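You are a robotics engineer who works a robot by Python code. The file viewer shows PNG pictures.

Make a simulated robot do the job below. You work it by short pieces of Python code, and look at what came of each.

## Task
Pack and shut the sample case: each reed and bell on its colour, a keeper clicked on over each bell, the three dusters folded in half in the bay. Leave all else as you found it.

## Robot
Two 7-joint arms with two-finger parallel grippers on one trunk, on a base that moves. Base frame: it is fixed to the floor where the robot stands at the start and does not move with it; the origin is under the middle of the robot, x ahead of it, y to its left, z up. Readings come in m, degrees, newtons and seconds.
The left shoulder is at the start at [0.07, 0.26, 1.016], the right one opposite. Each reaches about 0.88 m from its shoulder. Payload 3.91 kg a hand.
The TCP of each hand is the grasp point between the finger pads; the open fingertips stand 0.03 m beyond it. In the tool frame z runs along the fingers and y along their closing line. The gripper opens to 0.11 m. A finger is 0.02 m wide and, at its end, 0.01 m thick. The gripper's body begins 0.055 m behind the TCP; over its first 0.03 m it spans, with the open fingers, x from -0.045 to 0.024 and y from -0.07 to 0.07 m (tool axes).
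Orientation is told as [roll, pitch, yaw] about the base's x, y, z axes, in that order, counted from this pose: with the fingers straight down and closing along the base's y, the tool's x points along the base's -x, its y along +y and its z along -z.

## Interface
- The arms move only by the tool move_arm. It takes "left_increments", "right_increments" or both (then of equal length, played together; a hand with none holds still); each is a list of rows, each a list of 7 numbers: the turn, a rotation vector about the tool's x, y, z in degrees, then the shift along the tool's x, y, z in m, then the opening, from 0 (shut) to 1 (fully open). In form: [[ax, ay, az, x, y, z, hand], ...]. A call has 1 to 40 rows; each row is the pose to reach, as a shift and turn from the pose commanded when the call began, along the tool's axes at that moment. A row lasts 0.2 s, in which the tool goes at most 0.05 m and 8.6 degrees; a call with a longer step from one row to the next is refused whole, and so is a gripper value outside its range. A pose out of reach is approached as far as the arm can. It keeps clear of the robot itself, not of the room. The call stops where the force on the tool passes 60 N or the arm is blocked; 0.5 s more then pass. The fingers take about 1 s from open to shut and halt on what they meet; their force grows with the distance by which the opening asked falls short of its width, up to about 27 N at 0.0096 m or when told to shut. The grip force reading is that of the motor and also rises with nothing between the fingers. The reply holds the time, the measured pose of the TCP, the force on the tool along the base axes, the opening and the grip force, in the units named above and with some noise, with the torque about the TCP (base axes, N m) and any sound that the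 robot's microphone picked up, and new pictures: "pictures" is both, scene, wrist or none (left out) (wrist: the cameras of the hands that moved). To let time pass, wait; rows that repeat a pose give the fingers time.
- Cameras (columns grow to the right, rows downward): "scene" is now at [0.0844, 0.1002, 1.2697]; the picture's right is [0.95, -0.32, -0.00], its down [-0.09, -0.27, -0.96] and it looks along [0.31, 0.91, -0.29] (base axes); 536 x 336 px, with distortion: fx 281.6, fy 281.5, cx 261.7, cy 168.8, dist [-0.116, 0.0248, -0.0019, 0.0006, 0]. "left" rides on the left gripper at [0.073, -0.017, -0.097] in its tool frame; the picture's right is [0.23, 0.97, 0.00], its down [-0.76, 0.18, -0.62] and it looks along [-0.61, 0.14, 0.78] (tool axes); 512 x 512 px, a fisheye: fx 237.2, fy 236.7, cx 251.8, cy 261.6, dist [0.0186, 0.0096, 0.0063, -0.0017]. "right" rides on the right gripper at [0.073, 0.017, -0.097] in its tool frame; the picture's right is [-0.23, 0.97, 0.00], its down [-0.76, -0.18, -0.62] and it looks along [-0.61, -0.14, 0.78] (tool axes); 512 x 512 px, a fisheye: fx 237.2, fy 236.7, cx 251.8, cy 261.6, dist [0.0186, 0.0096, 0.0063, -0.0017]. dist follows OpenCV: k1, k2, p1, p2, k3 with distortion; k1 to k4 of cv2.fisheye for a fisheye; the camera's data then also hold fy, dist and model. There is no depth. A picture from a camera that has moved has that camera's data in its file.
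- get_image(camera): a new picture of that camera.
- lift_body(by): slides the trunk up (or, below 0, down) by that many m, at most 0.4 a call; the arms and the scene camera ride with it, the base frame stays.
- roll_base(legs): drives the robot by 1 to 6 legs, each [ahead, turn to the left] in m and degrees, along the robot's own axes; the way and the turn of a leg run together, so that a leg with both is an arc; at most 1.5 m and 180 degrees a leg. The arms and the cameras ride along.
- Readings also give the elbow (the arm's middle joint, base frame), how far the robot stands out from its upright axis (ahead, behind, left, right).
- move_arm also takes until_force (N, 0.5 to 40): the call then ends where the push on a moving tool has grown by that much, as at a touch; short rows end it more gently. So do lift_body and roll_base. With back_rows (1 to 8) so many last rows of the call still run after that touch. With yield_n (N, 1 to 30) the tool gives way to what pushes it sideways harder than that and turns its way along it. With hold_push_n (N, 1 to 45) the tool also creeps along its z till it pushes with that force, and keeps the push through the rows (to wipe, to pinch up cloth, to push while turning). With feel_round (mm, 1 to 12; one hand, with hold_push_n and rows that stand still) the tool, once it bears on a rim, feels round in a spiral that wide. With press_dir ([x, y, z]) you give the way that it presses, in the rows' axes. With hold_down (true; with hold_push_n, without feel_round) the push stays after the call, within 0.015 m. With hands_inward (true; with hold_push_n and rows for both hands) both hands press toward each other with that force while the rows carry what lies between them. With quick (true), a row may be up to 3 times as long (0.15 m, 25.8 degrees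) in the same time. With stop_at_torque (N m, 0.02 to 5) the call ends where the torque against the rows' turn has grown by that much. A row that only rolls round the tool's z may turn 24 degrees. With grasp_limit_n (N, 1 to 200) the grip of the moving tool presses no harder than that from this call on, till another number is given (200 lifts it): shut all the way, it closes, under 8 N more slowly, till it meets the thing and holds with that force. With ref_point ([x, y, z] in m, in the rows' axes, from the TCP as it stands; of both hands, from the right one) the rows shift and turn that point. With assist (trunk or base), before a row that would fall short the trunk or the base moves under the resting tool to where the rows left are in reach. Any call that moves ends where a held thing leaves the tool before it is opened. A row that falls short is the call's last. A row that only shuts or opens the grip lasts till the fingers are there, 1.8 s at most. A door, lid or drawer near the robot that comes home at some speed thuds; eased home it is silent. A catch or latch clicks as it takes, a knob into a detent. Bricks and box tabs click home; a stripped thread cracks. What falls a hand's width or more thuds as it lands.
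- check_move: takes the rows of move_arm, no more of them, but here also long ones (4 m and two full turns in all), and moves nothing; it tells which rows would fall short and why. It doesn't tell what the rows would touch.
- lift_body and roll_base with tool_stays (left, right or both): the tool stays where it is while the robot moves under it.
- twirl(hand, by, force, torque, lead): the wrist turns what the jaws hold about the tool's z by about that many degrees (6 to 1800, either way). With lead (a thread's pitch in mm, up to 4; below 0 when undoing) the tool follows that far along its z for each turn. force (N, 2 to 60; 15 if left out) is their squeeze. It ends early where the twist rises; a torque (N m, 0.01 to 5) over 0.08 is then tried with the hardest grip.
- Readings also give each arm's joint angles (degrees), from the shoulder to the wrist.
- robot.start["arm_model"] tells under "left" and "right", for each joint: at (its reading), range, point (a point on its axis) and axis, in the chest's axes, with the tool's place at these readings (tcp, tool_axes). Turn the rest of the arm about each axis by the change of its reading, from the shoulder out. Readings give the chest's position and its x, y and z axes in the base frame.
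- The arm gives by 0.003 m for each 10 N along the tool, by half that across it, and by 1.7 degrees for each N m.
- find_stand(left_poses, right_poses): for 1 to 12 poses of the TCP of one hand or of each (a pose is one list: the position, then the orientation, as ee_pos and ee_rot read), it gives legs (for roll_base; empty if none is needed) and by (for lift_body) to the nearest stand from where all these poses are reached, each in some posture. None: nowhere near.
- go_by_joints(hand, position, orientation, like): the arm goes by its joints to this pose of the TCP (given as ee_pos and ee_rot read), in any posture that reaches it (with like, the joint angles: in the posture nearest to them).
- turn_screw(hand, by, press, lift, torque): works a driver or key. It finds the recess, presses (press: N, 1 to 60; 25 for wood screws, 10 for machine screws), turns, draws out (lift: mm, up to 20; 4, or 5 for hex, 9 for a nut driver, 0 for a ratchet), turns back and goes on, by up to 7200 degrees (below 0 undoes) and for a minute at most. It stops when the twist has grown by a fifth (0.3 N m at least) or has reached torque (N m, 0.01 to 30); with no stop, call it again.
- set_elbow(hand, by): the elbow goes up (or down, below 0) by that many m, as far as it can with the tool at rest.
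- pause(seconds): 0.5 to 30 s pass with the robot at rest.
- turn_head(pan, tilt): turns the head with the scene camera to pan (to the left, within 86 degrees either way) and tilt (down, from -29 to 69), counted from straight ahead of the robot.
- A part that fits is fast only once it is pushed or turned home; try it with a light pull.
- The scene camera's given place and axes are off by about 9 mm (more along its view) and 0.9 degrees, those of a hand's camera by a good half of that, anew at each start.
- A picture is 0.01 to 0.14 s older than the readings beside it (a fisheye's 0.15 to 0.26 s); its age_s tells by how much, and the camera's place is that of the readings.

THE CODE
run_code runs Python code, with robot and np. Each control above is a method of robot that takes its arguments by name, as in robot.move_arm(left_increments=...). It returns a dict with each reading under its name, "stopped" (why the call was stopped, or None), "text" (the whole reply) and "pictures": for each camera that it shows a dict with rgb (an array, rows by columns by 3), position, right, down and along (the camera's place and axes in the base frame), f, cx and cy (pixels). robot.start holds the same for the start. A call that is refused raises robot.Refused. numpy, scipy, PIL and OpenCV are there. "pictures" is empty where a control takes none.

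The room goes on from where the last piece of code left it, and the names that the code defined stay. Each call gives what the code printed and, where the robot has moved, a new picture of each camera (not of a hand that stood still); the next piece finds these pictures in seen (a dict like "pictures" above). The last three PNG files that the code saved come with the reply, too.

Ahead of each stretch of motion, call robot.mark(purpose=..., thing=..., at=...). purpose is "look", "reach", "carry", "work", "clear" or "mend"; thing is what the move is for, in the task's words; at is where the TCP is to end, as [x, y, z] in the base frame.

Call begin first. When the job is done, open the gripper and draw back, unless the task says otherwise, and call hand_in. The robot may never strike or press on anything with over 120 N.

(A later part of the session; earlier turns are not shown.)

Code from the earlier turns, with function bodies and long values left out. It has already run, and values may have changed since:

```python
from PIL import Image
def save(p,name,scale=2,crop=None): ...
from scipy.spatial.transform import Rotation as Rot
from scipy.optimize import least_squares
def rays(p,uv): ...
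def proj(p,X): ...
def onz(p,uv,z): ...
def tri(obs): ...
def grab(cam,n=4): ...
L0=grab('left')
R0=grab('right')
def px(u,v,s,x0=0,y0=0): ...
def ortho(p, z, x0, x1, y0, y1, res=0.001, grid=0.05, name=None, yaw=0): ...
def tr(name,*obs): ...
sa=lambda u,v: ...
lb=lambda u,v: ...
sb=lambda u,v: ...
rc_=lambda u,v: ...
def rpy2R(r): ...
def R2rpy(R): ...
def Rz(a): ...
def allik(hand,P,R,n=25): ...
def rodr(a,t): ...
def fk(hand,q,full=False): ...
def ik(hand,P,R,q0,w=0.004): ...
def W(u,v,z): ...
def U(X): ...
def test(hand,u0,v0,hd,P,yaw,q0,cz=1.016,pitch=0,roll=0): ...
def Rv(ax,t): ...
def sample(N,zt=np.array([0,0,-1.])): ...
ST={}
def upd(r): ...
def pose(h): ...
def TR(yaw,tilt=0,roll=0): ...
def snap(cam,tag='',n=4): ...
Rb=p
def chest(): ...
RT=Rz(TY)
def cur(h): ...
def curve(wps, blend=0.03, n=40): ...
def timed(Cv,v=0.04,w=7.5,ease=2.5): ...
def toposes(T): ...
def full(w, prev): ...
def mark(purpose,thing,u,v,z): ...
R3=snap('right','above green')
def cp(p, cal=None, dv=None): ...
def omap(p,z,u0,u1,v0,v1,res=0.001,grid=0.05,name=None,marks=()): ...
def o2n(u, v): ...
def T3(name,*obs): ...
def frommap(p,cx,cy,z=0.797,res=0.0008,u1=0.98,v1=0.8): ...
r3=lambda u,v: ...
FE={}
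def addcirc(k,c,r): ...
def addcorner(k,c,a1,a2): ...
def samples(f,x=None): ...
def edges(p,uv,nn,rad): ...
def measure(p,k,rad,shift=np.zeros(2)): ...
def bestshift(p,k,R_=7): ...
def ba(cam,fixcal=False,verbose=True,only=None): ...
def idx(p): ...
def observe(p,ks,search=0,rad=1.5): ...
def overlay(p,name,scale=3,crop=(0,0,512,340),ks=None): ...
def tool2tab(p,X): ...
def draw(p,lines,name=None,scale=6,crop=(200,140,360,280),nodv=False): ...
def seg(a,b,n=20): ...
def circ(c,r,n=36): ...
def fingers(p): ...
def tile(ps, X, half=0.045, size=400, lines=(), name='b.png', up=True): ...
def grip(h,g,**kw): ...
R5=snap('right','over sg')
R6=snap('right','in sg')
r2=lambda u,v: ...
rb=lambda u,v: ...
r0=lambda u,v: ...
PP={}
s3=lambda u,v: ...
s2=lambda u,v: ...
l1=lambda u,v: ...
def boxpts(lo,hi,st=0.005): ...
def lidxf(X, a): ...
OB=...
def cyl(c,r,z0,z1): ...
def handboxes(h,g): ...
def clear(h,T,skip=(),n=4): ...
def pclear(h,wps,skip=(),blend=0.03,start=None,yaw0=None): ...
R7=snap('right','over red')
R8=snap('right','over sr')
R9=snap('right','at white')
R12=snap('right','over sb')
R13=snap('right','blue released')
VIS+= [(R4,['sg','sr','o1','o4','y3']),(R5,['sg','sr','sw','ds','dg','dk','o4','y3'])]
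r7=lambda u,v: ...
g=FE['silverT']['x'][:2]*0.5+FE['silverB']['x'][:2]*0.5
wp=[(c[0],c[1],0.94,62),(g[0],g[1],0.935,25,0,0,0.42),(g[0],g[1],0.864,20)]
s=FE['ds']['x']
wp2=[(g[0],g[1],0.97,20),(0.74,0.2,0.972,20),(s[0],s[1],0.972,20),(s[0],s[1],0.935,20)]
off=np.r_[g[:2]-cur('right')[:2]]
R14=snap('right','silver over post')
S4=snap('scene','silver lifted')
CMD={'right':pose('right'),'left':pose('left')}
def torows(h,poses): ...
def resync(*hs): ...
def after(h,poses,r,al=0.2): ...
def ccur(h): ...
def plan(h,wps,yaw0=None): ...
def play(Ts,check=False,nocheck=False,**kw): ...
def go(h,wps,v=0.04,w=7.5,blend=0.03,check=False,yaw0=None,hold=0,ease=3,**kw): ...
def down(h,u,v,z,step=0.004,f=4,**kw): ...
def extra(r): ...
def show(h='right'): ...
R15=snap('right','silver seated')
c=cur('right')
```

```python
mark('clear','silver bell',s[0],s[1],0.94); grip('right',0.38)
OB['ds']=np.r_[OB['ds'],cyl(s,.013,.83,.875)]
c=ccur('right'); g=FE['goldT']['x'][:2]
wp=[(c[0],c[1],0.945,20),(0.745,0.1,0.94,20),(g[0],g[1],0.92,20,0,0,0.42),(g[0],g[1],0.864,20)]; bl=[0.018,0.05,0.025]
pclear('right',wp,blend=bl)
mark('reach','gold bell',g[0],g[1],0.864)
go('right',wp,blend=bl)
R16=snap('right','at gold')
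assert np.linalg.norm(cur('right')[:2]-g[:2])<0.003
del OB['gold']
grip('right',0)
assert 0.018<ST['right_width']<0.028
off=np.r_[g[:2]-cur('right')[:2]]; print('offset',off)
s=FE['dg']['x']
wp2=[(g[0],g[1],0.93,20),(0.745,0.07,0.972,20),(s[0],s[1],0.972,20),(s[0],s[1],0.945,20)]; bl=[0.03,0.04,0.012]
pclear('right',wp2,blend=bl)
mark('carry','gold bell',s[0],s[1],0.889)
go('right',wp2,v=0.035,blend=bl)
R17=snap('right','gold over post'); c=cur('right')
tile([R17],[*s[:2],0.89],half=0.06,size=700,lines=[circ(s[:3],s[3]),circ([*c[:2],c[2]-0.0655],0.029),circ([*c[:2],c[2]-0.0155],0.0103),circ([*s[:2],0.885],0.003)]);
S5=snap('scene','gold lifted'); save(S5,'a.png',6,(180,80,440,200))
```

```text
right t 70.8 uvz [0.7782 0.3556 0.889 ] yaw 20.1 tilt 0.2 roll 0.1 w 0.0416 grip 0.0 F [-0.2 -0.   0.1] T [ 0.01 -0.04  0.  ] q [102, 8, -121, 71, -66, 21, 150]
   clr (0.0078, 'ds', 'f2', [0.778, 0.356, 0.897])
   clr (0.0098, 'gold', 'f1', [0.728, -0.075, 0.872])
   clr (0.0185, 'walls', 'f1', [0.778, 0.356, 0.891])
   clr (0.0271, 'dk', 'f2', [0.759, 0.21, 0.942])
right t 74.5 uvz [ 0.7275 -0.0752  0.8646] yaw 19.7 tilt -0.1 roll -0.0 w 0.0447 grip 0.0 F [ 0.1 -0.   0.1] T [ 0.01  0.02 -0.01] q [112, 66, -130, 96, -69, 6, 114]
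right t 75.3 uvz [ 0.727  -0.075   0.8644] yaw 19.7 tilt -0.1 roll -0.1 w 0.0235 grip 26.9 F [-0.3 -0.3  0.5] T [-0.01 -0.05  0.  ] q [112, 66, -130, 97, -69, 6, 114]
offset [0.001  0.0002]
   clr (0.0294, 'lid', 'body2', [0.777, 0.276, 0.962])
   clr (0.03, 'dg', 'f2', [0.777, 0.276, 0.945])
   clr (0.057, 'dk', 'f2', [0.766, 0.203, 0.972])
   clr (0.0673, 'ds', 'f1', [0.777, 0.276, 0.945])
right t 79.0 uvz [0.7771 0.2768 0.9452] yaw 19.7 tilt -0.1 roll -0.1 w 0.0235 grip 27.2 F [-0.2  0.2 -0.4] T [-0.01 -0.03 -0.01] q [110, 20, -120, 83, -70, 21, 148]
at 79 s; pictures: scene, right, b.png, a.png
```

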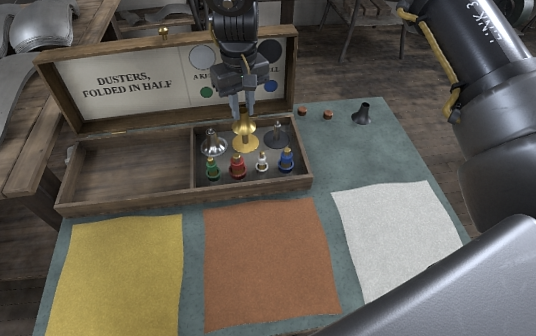

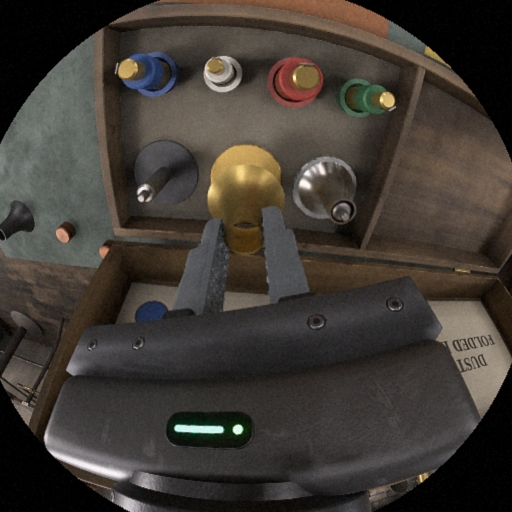

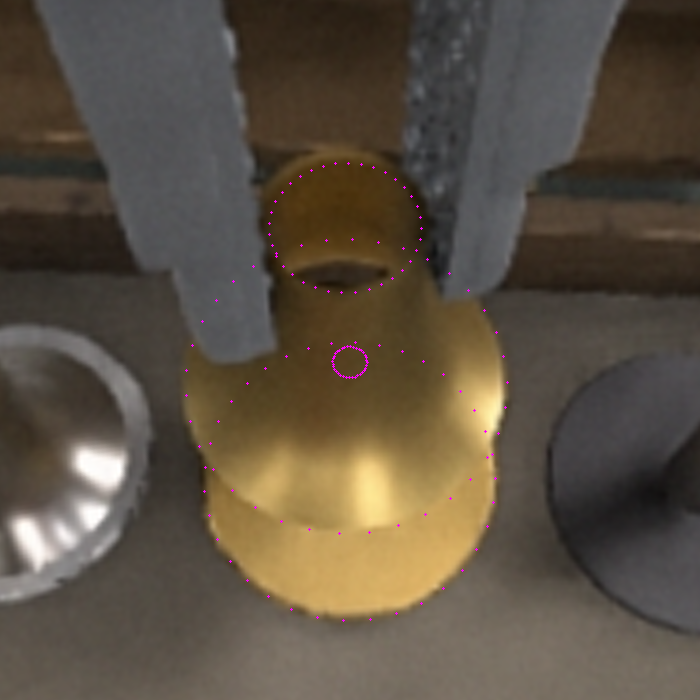

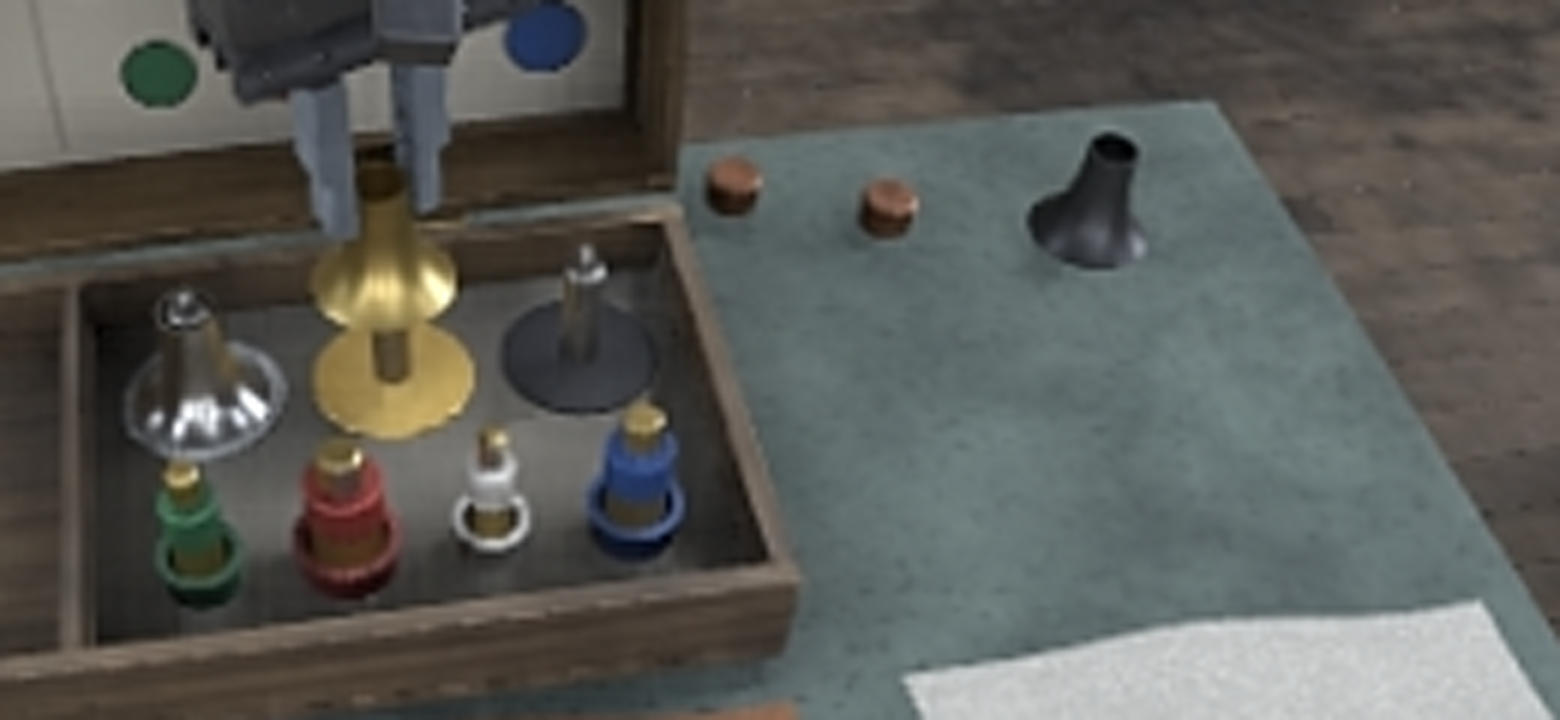

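```python
down('right',s[0]-0.0005,s[1]-0.0002,0.882,step=0.005)
assert abs(cur('right')[2]-0.889)<0.002
R18=snap('right','gold seated')
mark('clear','gold bell',s[0],s[1],0.94); grip('right',0.38)
OB['dg']=np.r_[OB['dg'],cyl(s,.013,.83,.875)]
c=ccur('right'); g=np.array([0.8437,-0.0686])
wp=[(c[0],c[1],0.945,20),(0.76,0.03,0.945,25),(g[0],g[1],0.925,30,0,0,0.42),(g[0],g[1],0.915,30)]; bl=[0.018,0.05,0.005]
pclear('right',wp,blend=bl)
mark('reach','black bell',g[0],g[1],0.864)
go('right',wp,blend=bl)
R19=snap('right','over black')
tile([R19],[*g,0.825],size=600,name='b.png',lines=[circ([*g,z],r_) for z,r_ in((0.7985,0.029),(0.8485,0.0103))]);
save(R19,'a.png',2.5,(0,0,512,400))
```

```text
>> stopped in row 13 (right hand): the force on the tool changed by as much as was asked; the commanded pose now lies on the row's line, as far along as the tool got
right t 82.2 uvz [0.7766 0.2763 0.8893] yaw 19.7 tilt -0.1 roll -0.1 w 0.0235 grip 26.6 F [ 0.1 -0.4  1. ] T [ 0.01 -0.04  0.  ] q [104, 20, -120, 82, -67, 16, 148]
right t 82.8 uvz [0.7768 0.2764 0.8891] yaw 19.7 tilt -0.1 roll -0.1 w 0.0416 grip 0.1 F [-0.2  0.1  0. ] T [ 0.01 -0.02 -0.01] q [104, 20, -120, 82, -67, 16, 148]
   clr (0.0079, 'dg', 'f2', [0.777, 0.276, 0.891])
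   clr (0.0252, 'lid', 'body', [0.772, 0.199, 0.945])
   clr (0.0299, 'dk', 'f1', [0.77, 0.17, 0.945])
   clr (0.0303, 'ds', 'F1', [0.777, 0.276, 0.891])
right t 86.0 uvz [ 0.8446 -0.0687  0.9142] yaw 30.3 tilt -0.0 roll 0.2 w 0.0455 grip 0.1 F [-0.3 -0.4  0. ] T [ 0.06 -0.06 -0.02] q [110, 47, -135, 63, -69, 26, 90]
at 86 s; pictures: scene, right, b.png, a.png
```

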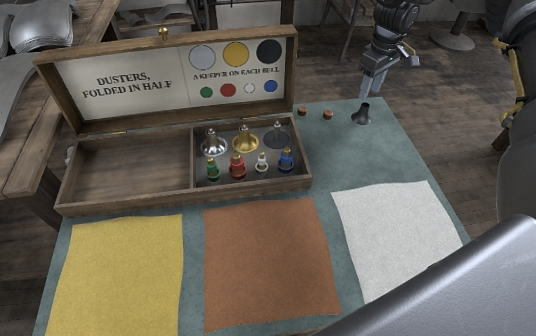

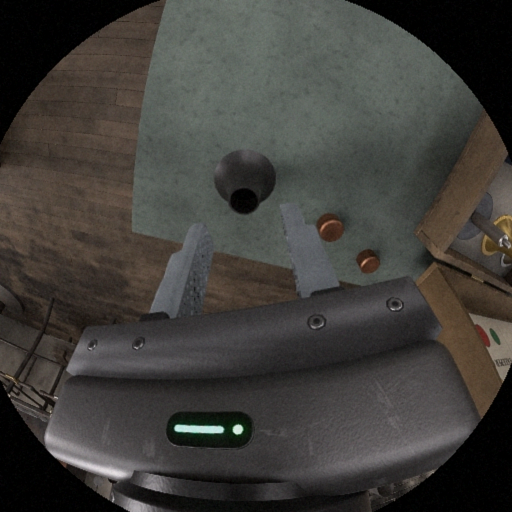

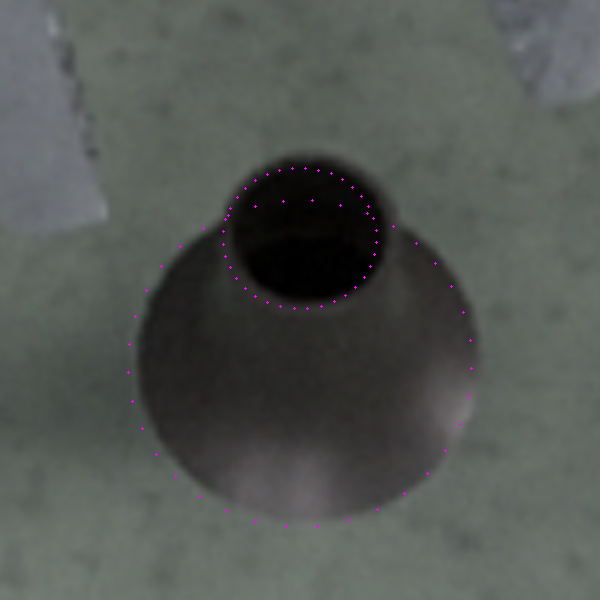

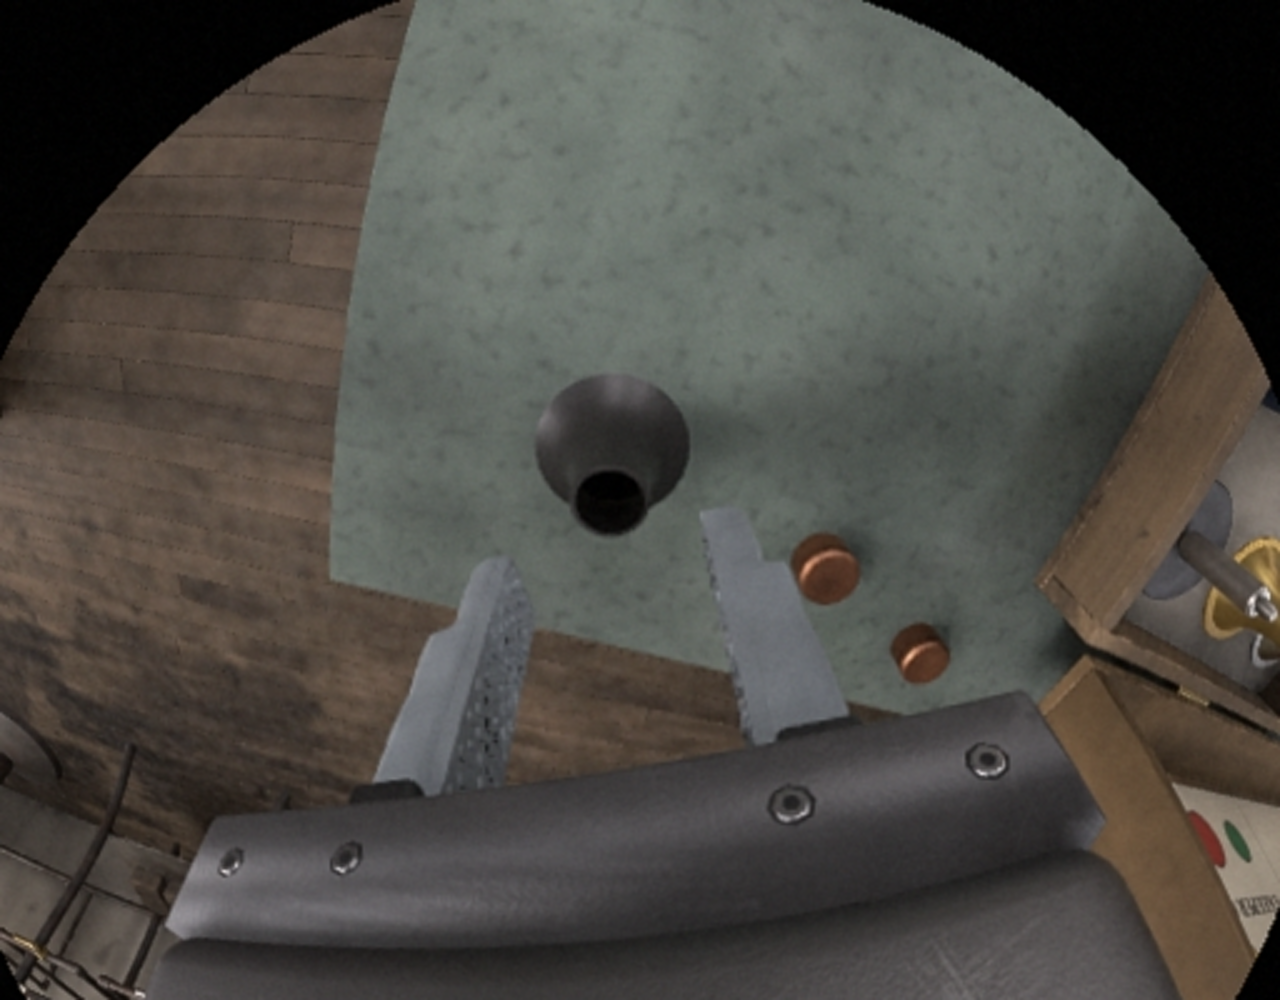

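```python
def fitcirc(p,c,r,fixr=False,it=3,sel=None,rad=2.0,minst=0.035):
    q=cp(p); c=np.array(c,float)
    for _ in range(it):
        FE['_']=dict(t='c',x=np.r_[c,r]); ok,e,nn,st=measure(p,'_',rad); ok&=st>minst
        if sel is not None: ok&=sel(samples(FE['_'])[0]-c,q['position']-c)
        def f(x):
            X,_=samples(FE['_'],np.r_[x[:2],c[2],r if fixr else x[2]]); return ((proj(q,X[ok])-e[ok])*nn[ok]).sum(1)
        s_=least_squares(f,np.r_[c[:2],r],loss='cauchy',f_scale=0.3,x_scale=1e-3); c[:2]=s_.x[:2]
        if not fixr: r=s_.x[2]
        rad=1.5
    del FE['_']; return c,r,int(ok.sum()),float(np.median(np.abs(s_.fun)))
o=fitcirc(R19,[*g,0.7985],0.029); print(o); g=o[0][:2]
go('right',[(g[0],g[1],0.864,30)],v=0.03)
del OB['black']
grip('right',0)
assert 0.018<ST['right_width']<0.028
off=np.r_[g[:2]-cur('right')[:2]]; print('offset',off)
s=FE['dk']['x']
wp2=[(g[0],g[1],0.935,30),(0.77,0.05,0.972,15),(s[0],s[1],0.972,10),(s[0],s[1],0.945,10)]; bl=[0.03,0.04,0.012]
pclear('right',wp2+[(s[0],s[1],0.889,10)],blend=bl+[0.001])
mark('carry','black bell',s[0],s[1],0.889)
go('right',wp2,v=0.035,blend=bl)
R20=snap('right','black over post'); c=cur('right')
tile([R20],[*s[:2],0.89],half=0.06,size=700,lines=[circ(s[:3],s[3]),circ([*c[:2],c[2]-0.0655],0.029),circ([*c[:2],c[2]-0.0155],0.0103),circ([*s[:2],0.885],0.003)]);
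S6=snap('scene','black lifted'); save(S6,'a.png',6,(180,80,440,200))
```

```text
(array([ 0.8447, -0.0699,  0.7985]), np.float64(0.02879257179631766), 40, 0.10343790135328634)
right t 87.4 uvz [ 0.8457 -0.0699  0.8633] yaw 30.3 tilt -0.1 roll 0.2 w 0.0455 grip 0.1 F [ 0.  -0.2  0.3] T [ 0.03 -0.    0.  ] q [102, 48, -129, 60, -67, 22, 89]
right t 88.2 uvz [ 0.8459 -0.0698  0.8632] yaw 30.3 tilt -0.1 roll 0.2 w 0.0231 grip 26.3 F [-0.3  0.   0.7] T [-0.03 -0.01 -0.01] q [102, 48, -129, 60, -67, 22, 89]
offset [-0.0013 -0.0001]
   clr (0.0, 'dk', 'f1', [0.777, 0.196, 0.906])
   clr (0.0224, 'lid', 'body', [0.777, 0.196, 0.889])
   clr (0.0338, 'walls', 'f2', [0.777, 0.196, 0.889])
   clr (0.0497, 'dg', 'F1', [0.777, 0.196, 0.889])
right t 91.5 uvz [0.7776 0.1969 0.9446] yaw 9.9 tilt -0.0 roll -0.1 w 0.0231 grip 26.8 F [-0.4 -0.2 -0.4] T [ 0.03 -0.06 -0.01] q [111, 31, -119, 90, -72, 18, 153]
at 92 s; pictures: scene, right, b.png, a.png
```

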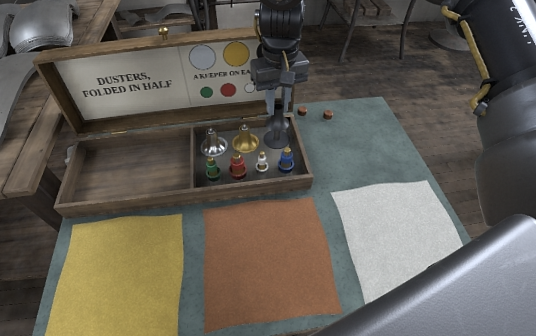

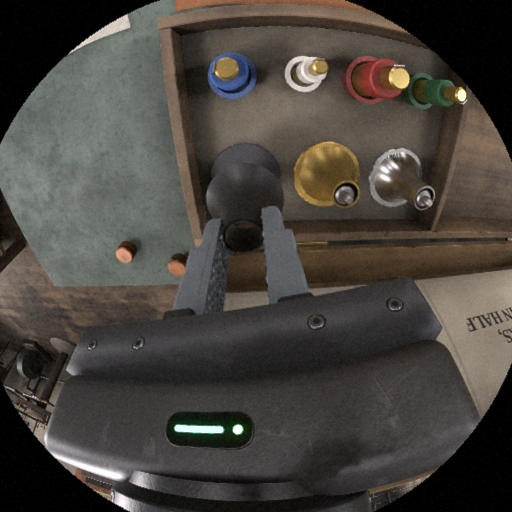

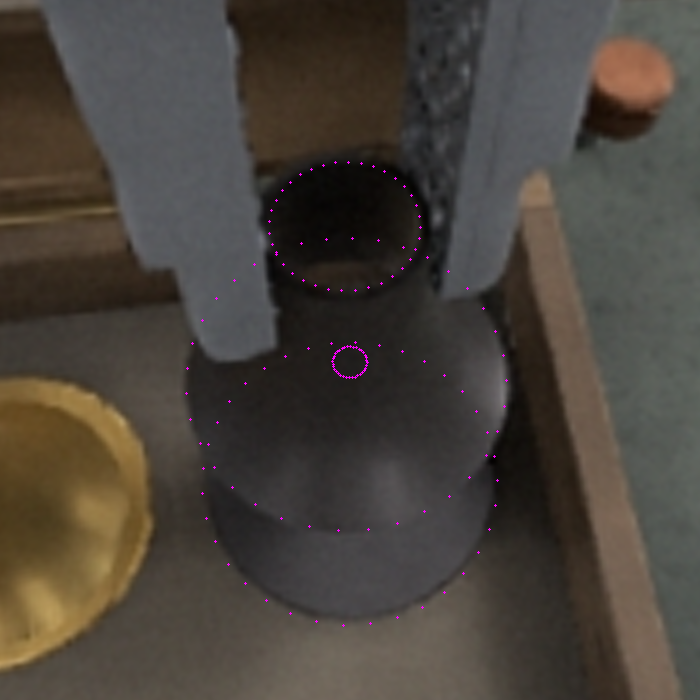

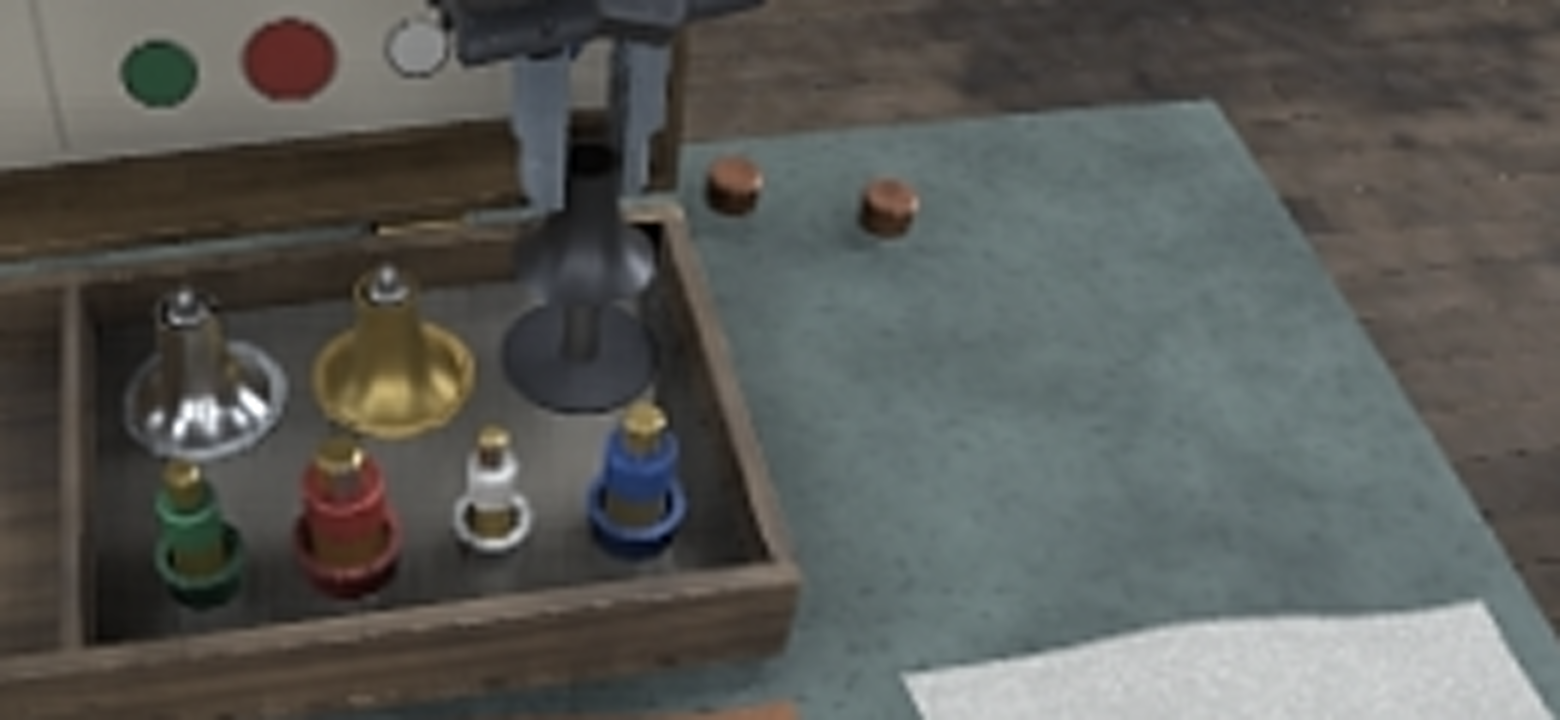

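```python
s=FE['dk']['x']
down('right',s[0]+0.0001,s[1],0.881,step=0.005)
assert abs(cur('right')[2]-0.888)<0.002
R21=snap('right','black seated')
mark('clear','black bell',s[0],s[1],0.94); grip('right',0.38)
OB['dk']=np.r_[OB['dk'],cyl(s,.013,.83,.875)]
R22=snap('right','black released')
K3=[0.891,0.273,0.806]
tile([R3,R5,R6,R8,R14,R15,R17,R18,R20,R22,R0,L0],K3,half=0.05,size=370,name='a.png',lines=[circ([*K3[:2],0.7985],0.011,12),circ([*K3[:2],0.8125],0.011,12)]);
ims=[]
for k,ps in(('k2',[R7,R19,R20,R13]),('k1',[R19,R13,R12,R14])):
    g=PP[k][:2]; ims.append(tile(ps,[*g,0.806],half=0.025,size=370,name=None,lines=[circ([*g,z],r_) for z,r_ in((0.7985,0.011),(0.8125,0.011))]))
Image.fromarray(np.concatenate(ims,0)).save('b.png')
```

```text
>> stopped in row 13 (right hand): the force on the tool changed by as much as was asked; the commanded pose now lies on the row's line, as far along as the tool got
right t 94.7 uvz [0.7781 0.1966 0.8881] yaw 9.9 tilt -0.0 roll -0.1 w 0.0231 grip 27.0 F [0.1 0.1 0.5] T [ 0.03 -0.01 -0.02] q [104, 31, -119, 89, -68, 13, 152]
right t 95.5 uvz [0.7779 0.1966 0.8879] yaw 9.9 tilt -0.0 roll -0.1 w 0.042 grip 0.1 F [-0.2 -0.   0.2] T [-0.   -0.03 -0.01] q [104, 31, -120, 89, -68, 13, 152]
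at 96 s; pictures: scene, right, a.png, b.png
```

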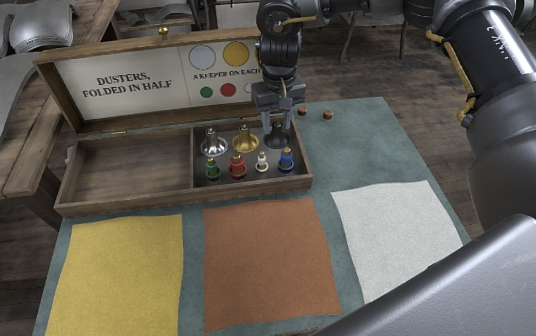

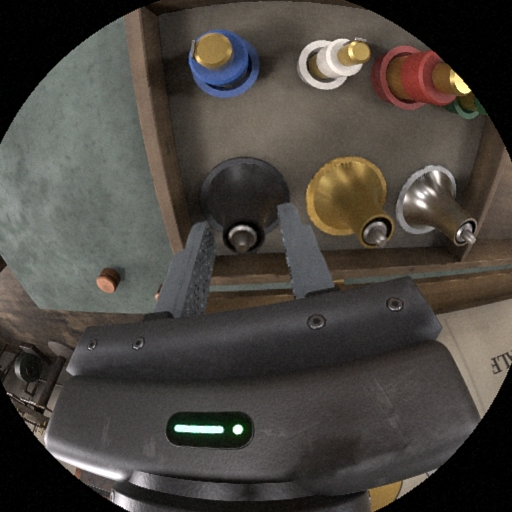

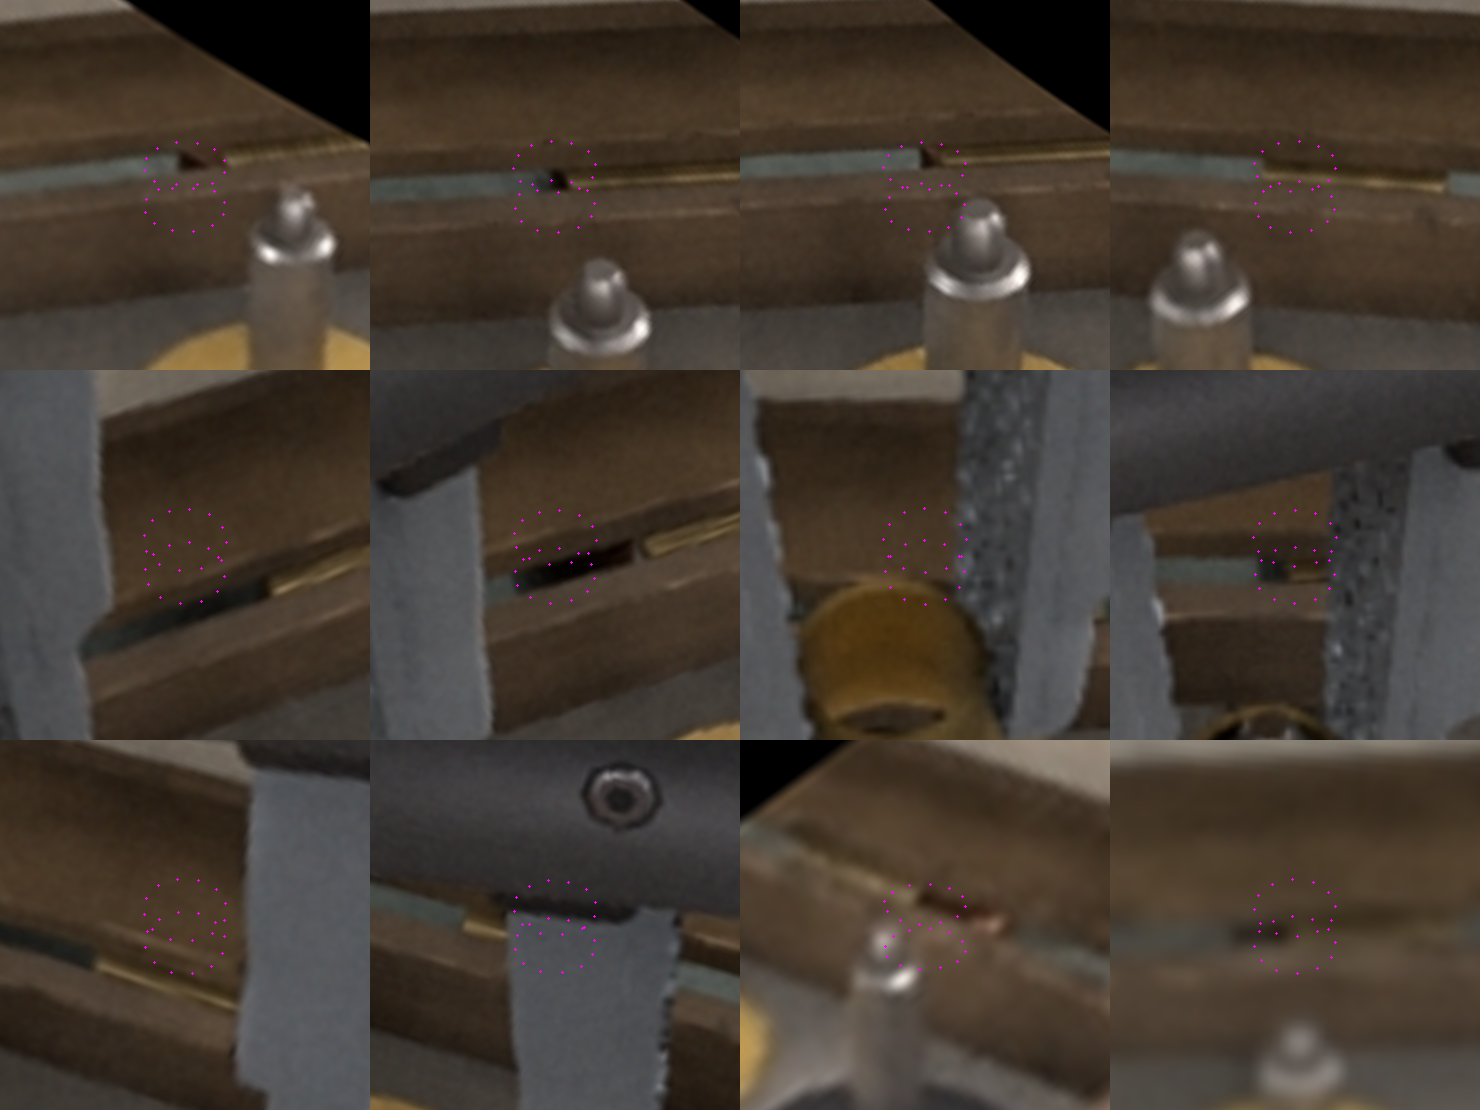

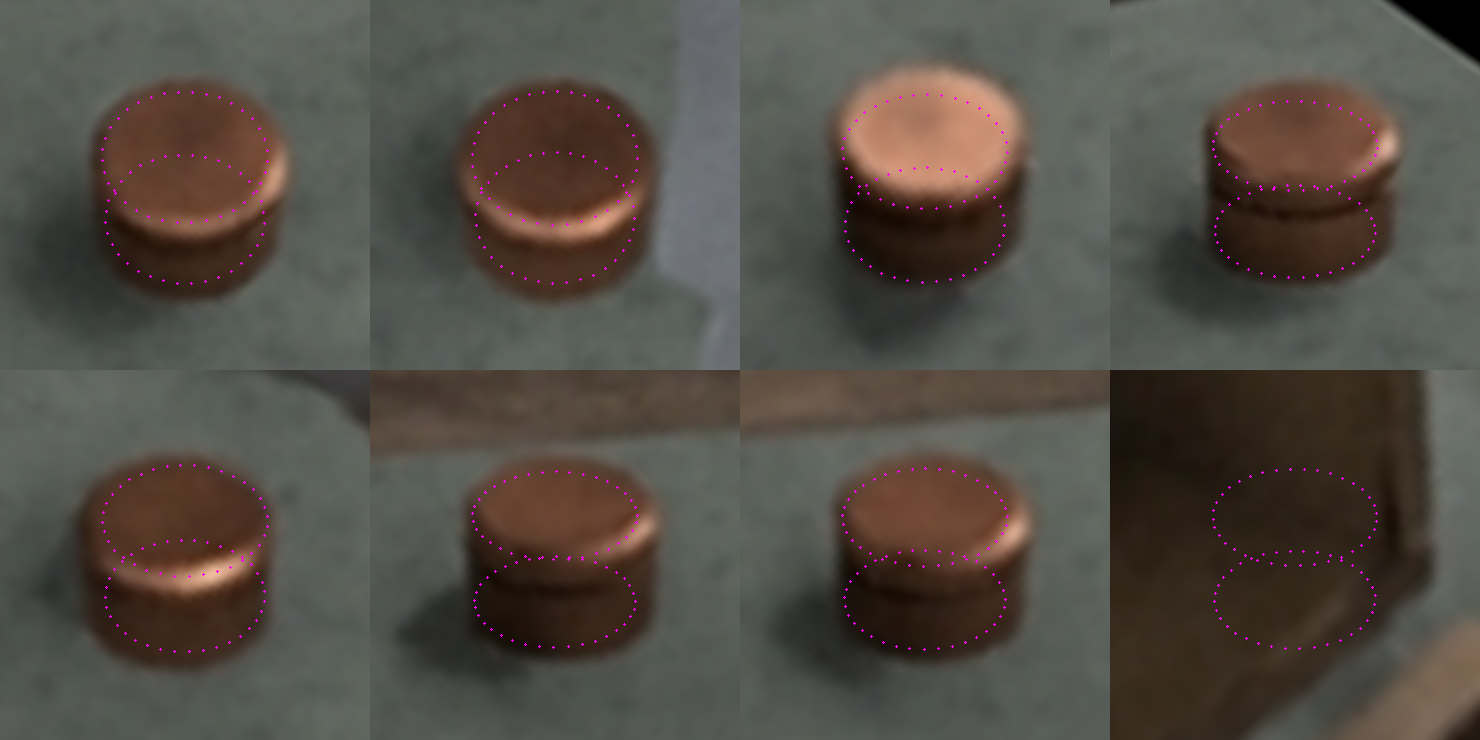

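```python
def keeper_pts(c,zb,cam,r=0.013,h=0.0148,rt=0.0127):
    d=(cam-np.r_[c[:2],zb])[:2]; a=np.arctan2(d[1],d[0]); t=np.radians(np.linspace(-85,85,20))
    f=lambda t,r_,z:(np.c_[c[0]+r_*np.cos(t),c[1]+r_*np.sin(t),0*t+z],np.c_[-np.sin(t),np.cos(t),0*t])
    A_,B_=f(a+t,r,zb),f(a+np.pi+t,rt,zb+h)
    return np.r_[A_[0],B_[0]],np.r_[A_[1],B_[1]]
def kobs(p,c,zb,rad=1.5,**k):
    q=cp(p); X,Tn=keeper_pts(c,zb,q['position'],**k); uv=proj(q,X); t=proj(q,X+1e-4*Tn)-uv; t/=np.linalg.norm(t,axis=1)[:,None]; nn=np.c_[t[:,1],-t[:,0]]
    off,st=edges(p,uv,nn,rad); return st>0.03,uv+off[:,None]*nn,nn
def kfit(p,c,zb=0.7985,use=None,**k):
    q=cp(p); c=np.array(c[:2],float)
    for rad in(2.5,1.5,1.5):
        ok,e,nn=kobs(p,c,zb,rad,**k)
        if use is not None: ok&=use
        s_=least_squares(lambda x:((proj(q,keeper_pts(x,zb,q['position'],**k)[0])-e)*nn).sum(1)[ok],c,loss='cauchy',f_scale=0.3,x_scale=1e-3); c=s_.x
    return c,int(ok.sum()),round(float(np.median(np.abs(s_.fun))),2)
for h_ in(0.014,0.015,0.016):
    print(h_,[kfit(p,PP['k2'],h=h_) for p in(R7,R19,R20,R13,R12)])
print([kfit(p,PP['k1']) for p in(R19,R13,R12)])
g=kfit(R19,PP['k2'])[0]
OB['k2']=cyl(g,.013,.8,.814); OB['k1']=cyl(PP['k1'],.013,.8,.814)
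c=ccur('right')
wp=[(c[0],c[1],0.94,10),(0.78,0.06,0.935,18),(g[0],g[1],0.90,20,0,0,0.42),(g[0],g[1],0.866,20)]; bl=[0.018,0.04,0.015]
pclear('right',wp+[(g[0],g[1],0.8305)],blend=bl+[0.001])
mark('reach','keeper',g[0],g[1],0.8305)
go('right',wp,blend=bl,v=0.035)
R23=snap('right','over k2'); o=kfit(R23,g); print(o); g=o[0]
tile([R23],[*g,0.806],half=0.025,size=500,lines=[keeper_pts(g,0.7985,cp(R23)['position'])[0]]);
```

```text
0.014 [(array([0.8654, 0.0282]), 40, 0.31), (array([0.8655, 0.0277]), 40, 0.45), (array([0.8659, 0.0269]), 40, 0.26), (array([0.8654, 0.0278]), 35, 0.25), (array([0.8658, 0.0275]), 40, 0.45)]
0.015 [(array([0.8646, 0.0283]), 40, 0.17), (array([0.8651, 0.0277]), 40, 0.2), (array([0.8659, 0.0269]), 40, 0.19), (array([0.8656, 0.0276]), 40, 0.25), (array([0.8661, 0.0273]), 40, 0.27)]
0.016 [(array([0.8643, 0.0284]), 40, 0.14), (array([0.8648, 0.0274]), 40, 0.18), (array([0.8657, 0.0273]), 40, 0.1), (array([0.8652, 0.0279]), 40, 0.09), (array([0.8655, 0.0277]), 40, 0.1)]
[(array([0.8917, 0.0979]), 40, 0.19), (array([0.8927, 0.0978]), 39, 0.27), (array([0.893 , 0.0978]), 40, 0.26)]
   clr (0.0081, 'dk', 'f1', [0.777, 0.196, 0.905])
   clr (0.0101, 'k2', 'f1', [0.865, 0.028, 0.838])
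   clr (0.0153, 'walls', 'f2', [0.777, 0.196, 0.89])
   clr (0.0225, 'lid', 'body', [0.777, 0.196, 0.89])
right t 98.4 uvz [0.8652 0.0281 0.8655] yaw 20.0 tilt 0.1 roll 0.1 w 0.0451 grip 0.0 F [-0.1  0.   0.2] T [-0.   -0.01  0.  ] q [101, 38, -129, 60, -65, 23, 110]
(array([0.8645, 0.028 ]), 34, 0.23)
at 98 s; pictures: scene, right, b.png
```

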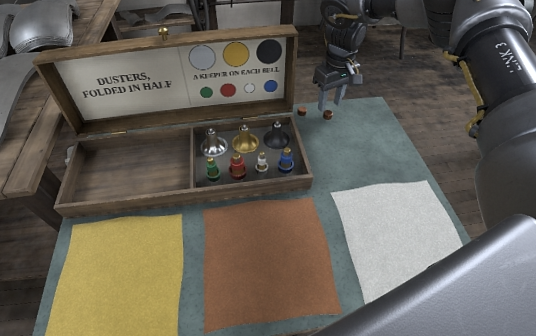

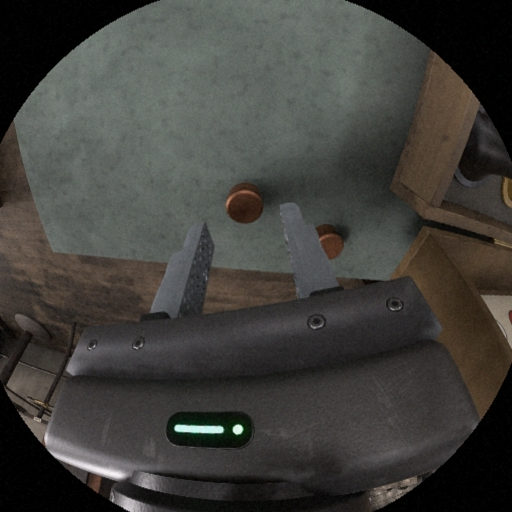

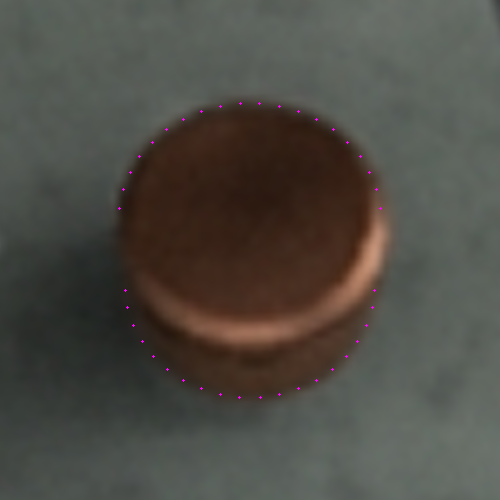

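```python
KH=dict(h=0.0162)
g=kfit(R23,g,**KH)[0]; print(g)
go('right',[(g[0],g[1],0.831,20)],v=0.02)
del OB['k2']
grip('right',0)
assert 0.022<ST['right_width']<0.028
R24=snap('right','k2 gripped'); kz=cur('right')[2]-0.7985; print('keeper bottom below tcp',kz,kfit(R24,g,**KH),cur('right')[:2])
s=FE['dg']['x']
wp2=[(g[0],g[1],0.89,20),(0.78,0.07,0.945,18),(s[0],s[1],0.945,15),(s[0],s[1],0.9245,15)]; bl=[0.03,0.04,0.012]
pclear('right',wp2,blend=bl)
mark('carry','keeper',s[0],s[1],0.907)
go('right',wp2,v=0.035,blend=bl)
R25=snap('right','k2 over post',n=6); c=cur('right')
o=kfit(R25,c,c[2]-kz,**KH); print('keeper',o,'tcp',c[:2])
for k in('dg','dk','ds'): print(k,FE[k]['x'],fitcirc(R25,FE[k]['x'][:3],FE[k]['x'][3],fixr=True,rad=1.5))
tile([R25],[*s[:2],0.88],half=0.045,size=800,lines=[circ(s[:3],s[3]),keeper_pts(o[0],c[2]-kz,cp(R25)['position'],**KH)[0],circ([*s[:2],0.873],0.008)]);
```

```text
[0.8641 0.028 ]
right t 100.0 uvz [0.8648 0.0283 0.8304] yaw 20.0 tilt 0.2 roll 0.1 w 0.0451 grip 0.1 F [ 0.1 -0.1  0.2] T [ 0.03 -0.   -0.01] q [95, 38, -123, 57, -66, 19, 108]
right t 100.9 uvz [0.8643 0.0287 0.8306] yaw 20.0 tilt 0.1 roll 0.1 w 0.0246 grip 27.4 F [-0.  -0.1  0.1] T [ 0.01 -0.02 -0.01] q [95, 38, -123, 57, -66, 19, 108]
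keeper bottom below tcp 0.03210000000000002 (array([0.8644, 0.029 ]), 36, 0.15) [0.8643 0.0287]
   clr (0.0095, 'dg', 'f2', [0.777, 0.276, 0.924])
   clr (0.0196, 'lid', 'body', [0.832, 0.044, 0.911])
   clr (0.03, 'dk', 'f2', [0.778, 0.207, 0.945])
   clr (0.0461, 'k1', 'F1', [0.864, 0.028, 0.833])
right t 104.2 uvz [0.7769 0.2768 0.9248] yaw 15.3 tilt 0.1 roll -0.0 w 0.0246 grip 26.9 F [-0.1 -0.1 -0.1] T [ 0.01 -0.01  0.  ] q [106, 21, -117, 83, -71, 18, 152]
keeper (array([0.777 , 0.2768]), 36, 0.26) tcp [0.7769 0.2768]
dg [0.7774 0.2762 0.8237 0.0337] (array([0.778 , 0.2762, 0.8237]), np.float64(0.0336861661739789), 41, 0.2842401101767391)
dk [0.7772 0.1963 0.8221 0.0344] (array([0.7776, 0.1963, 0.8221]), np.float64(0.03442862847516114), 39, 0.1784982133704683)
ds [0.7779 0.3559 0.8238 0.0337] (array([0.7783, 0.3562, 0.8238]), np.float64(0.033697184457885075), 42, 0.3101584131508548)
at 104 s; pictures: scene, right, b.png
```

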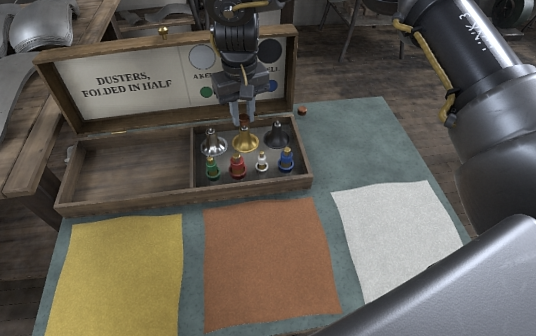

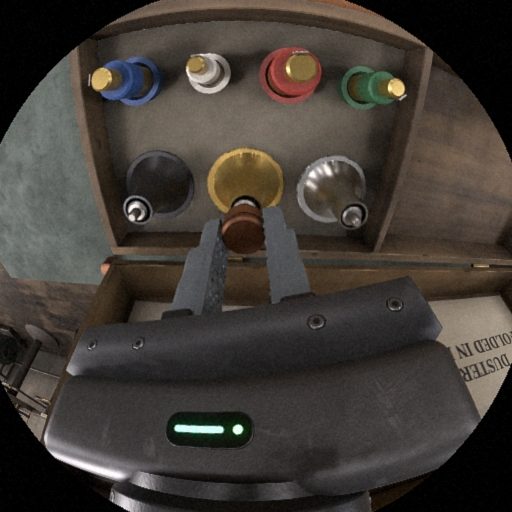

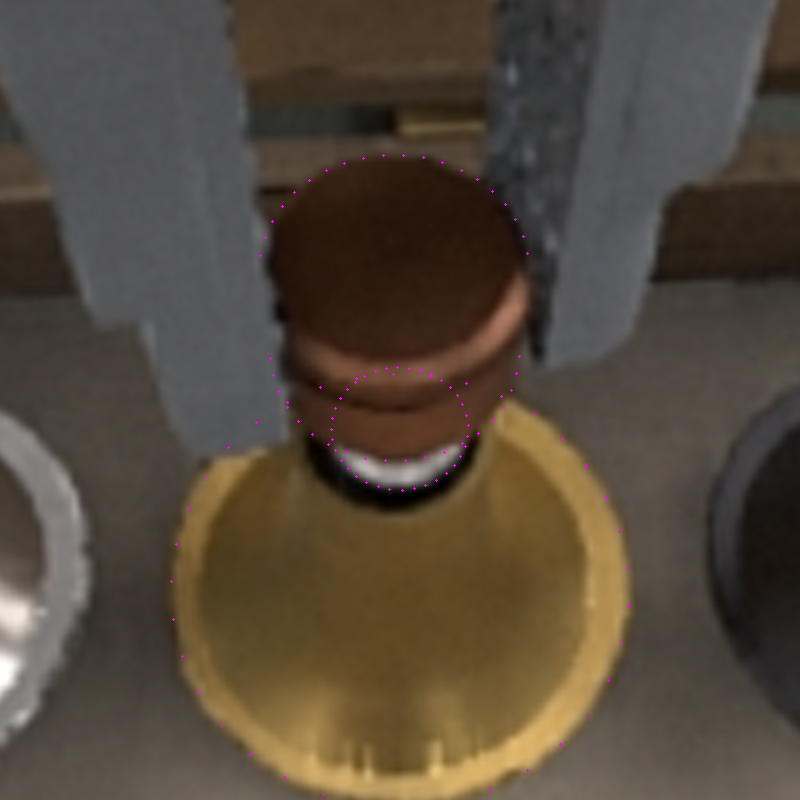

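```python
c=ccur('right'); print(c)
down('right',c[0]+0.0006,c[1]-0.0003,0.902,step=0.002,f=6)
print('keeper bottom',cur('right')[2]-kz)
```

```text
[ 0.7773  0.2763  0.9246 15.06    0.0648  0.0288  0.    ]
  >> stopped in row 12 (right hand): the force on the tool changed by as much as was asked; the commanded pose now lies on the row's line, as far along as the tool got
right t 107.2 uvz [0.7784 0.2759 0.9074] yaw 15.3 tilt 0.2 roll 0.0 w 0.0246 grip 26.7 F [ 1.  -0.3  0.8] T [ 0.   -0.02  0.  ] q [104, 20, -117, 82, -70, 16, 151]
keeper bottom 0.8753
at 107 s; pictures: scene, right
```

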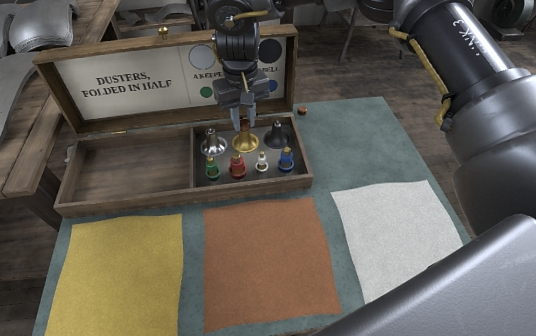

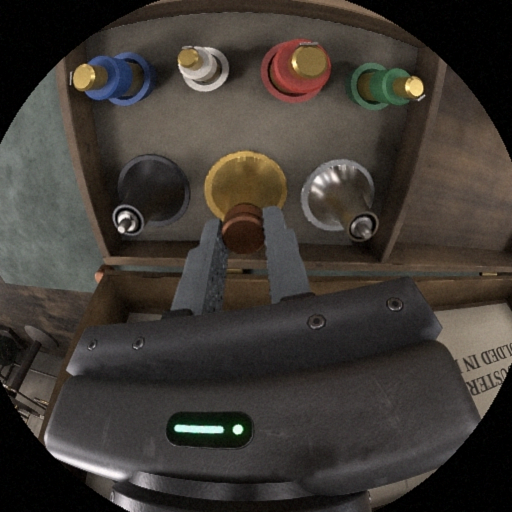

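```python
c=ccur('right'); mark('work','keeper',c[0],c[1],0.905)
r=down('right',c[0]+0.0002,c[1],c[2]-0.009,step=0.0015,f=20)
print(r['text']); print('keeper bottom',cur('right')[2]-kz)
```

```text
>> heard: snap
right t 109.2 uvz [0.7787 0.2757 0.9062] yaw 15.2 tilt 0.4 roll 0.0 w 0.0246 grip 27.1 F [ 2.9 -2.5 17.1] T [-0.07 -0.03  0.01] q [104, 21, -117, 82, -70, 16, 151]
t: 109.2
left_ee_pos: [0.0354, 0.9852, 1.2504]
left_ee_rot: [0.0, -0.1, 38.2]
left_contact_force: [0.0, 0.0, -0.2]
left_wrist_torque: [0.0, 0.0, 0.0]
left_width: 0.11
left_finger_force: 0.1
left_joint angles: [-10.9, 147.2, 15.2, 91.5, -83.4, 55.5, 108.9]
left_elbow: [-0.147, 0.812, 1.474]
right_ee_pos: [0.61, 0.557, 0.9062]
right_ee_rot: [0.0, -0.4, 38.1]
right_contact_force: [3.7, -1.2, 17.1]
right_wrist_torque: [-0.05, -0.05, 0.01]
right_width: 0.0246
right_finger_force: 27.1
right_joint angles: [104.0, 20.6, -116.8, 81.8, -70.0, 15.7, 151.2]
right_elbow: [0.574, 0.329, 1.237]
right joints allow a turn about the tool's z of: [20.0, -330.0]
trunk travel left (down, up): [-0.672, 0.268]
robot x, y, heading: [0.0134, 0.3511, 38.3]
stands out: [0.65, 0.28, 0.55, 0.45]
chest position: [0.0098, 0.3525, 1.1624]
chest axes: [[0.785, 0.6195, 0.0015], [-0.6195, 0.785, -0.0003], [-0.0013, -0.0007, 1.0]]
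head pan, tilt: [-25.1, 52.0]
heard: snap
keeper bottom 0.8741
at 109 s; pictures: scene
```

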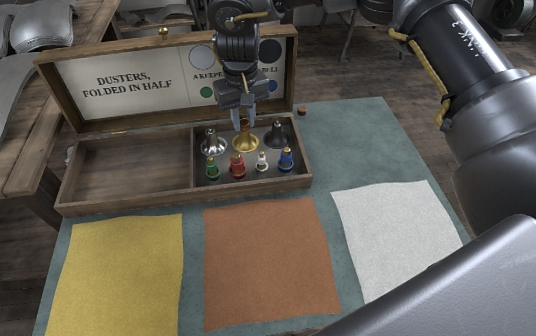

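```python
def after(h,poses,r,al=0.2):
    P,R=pose(h); loaded=np.linalg.norm(ST[h+'_contact_force'])>2.5
    if r['stopped'] is None and (loaded or np.linalg.norm(P-poses[-1][0])<0.004):
        Pc,Rc=poses[-1][:2]
    else:
        Ps=np.array([CMD[h][0]]+[p[0] for p in poses]); best=(9,P)
        for a,b in zip(Ps[:-1],Ps[1:]):
            t=np.clip((P-a)@(b-a)/max((b-a)@(b-a),1e-12),0,1); x=a+t*(b-a); d=np.linalg.norm(x-P)
            if d<best[0]: best=(d,x)
        Pc=best[1] if best[0]<0.003 else P; Rc=R
    if loaded: al=0
    CMD[h]=(Pc+al*(P-Pc),Rot.from_rotvec(al*Rot.from_matrix(R@Rc.T).as_rotvec()).as_matrix()@Rc)
CMD['right']=(W(c[0]+0.0002,c[1],c[2]-0.009),TR(*c[3:6]))
def zrows(h,zs,du=0,dv=0,**kw):
    c=ccur(h); T=np.repeat(c[None],len(zs),0); T[:,2]=zs; T[:,0]+=du; T[:,1]+=dv
    return play({h:T},nocheck=True,**kw)
mark('work','keeper',c[0],c[1],0.908)
r=zrows('right',[0.902,0.9055,0.9075,0.9085,0.9085,0.9085],du=0.0003,dv=-0.0003)
```

```text
right t 110.4 uvz [0.7788 0.2758 0.9062] yaw 15.3 tilt 0.2 roll 0.1 w 0.0246 grip 26.5 F [ 1.1 -0.  -4.5] T [ 0.01 -0.2  -0.02] q [104, 21, -116, 82, -70, 16, 151]
at 110 s; pictures: scene
```

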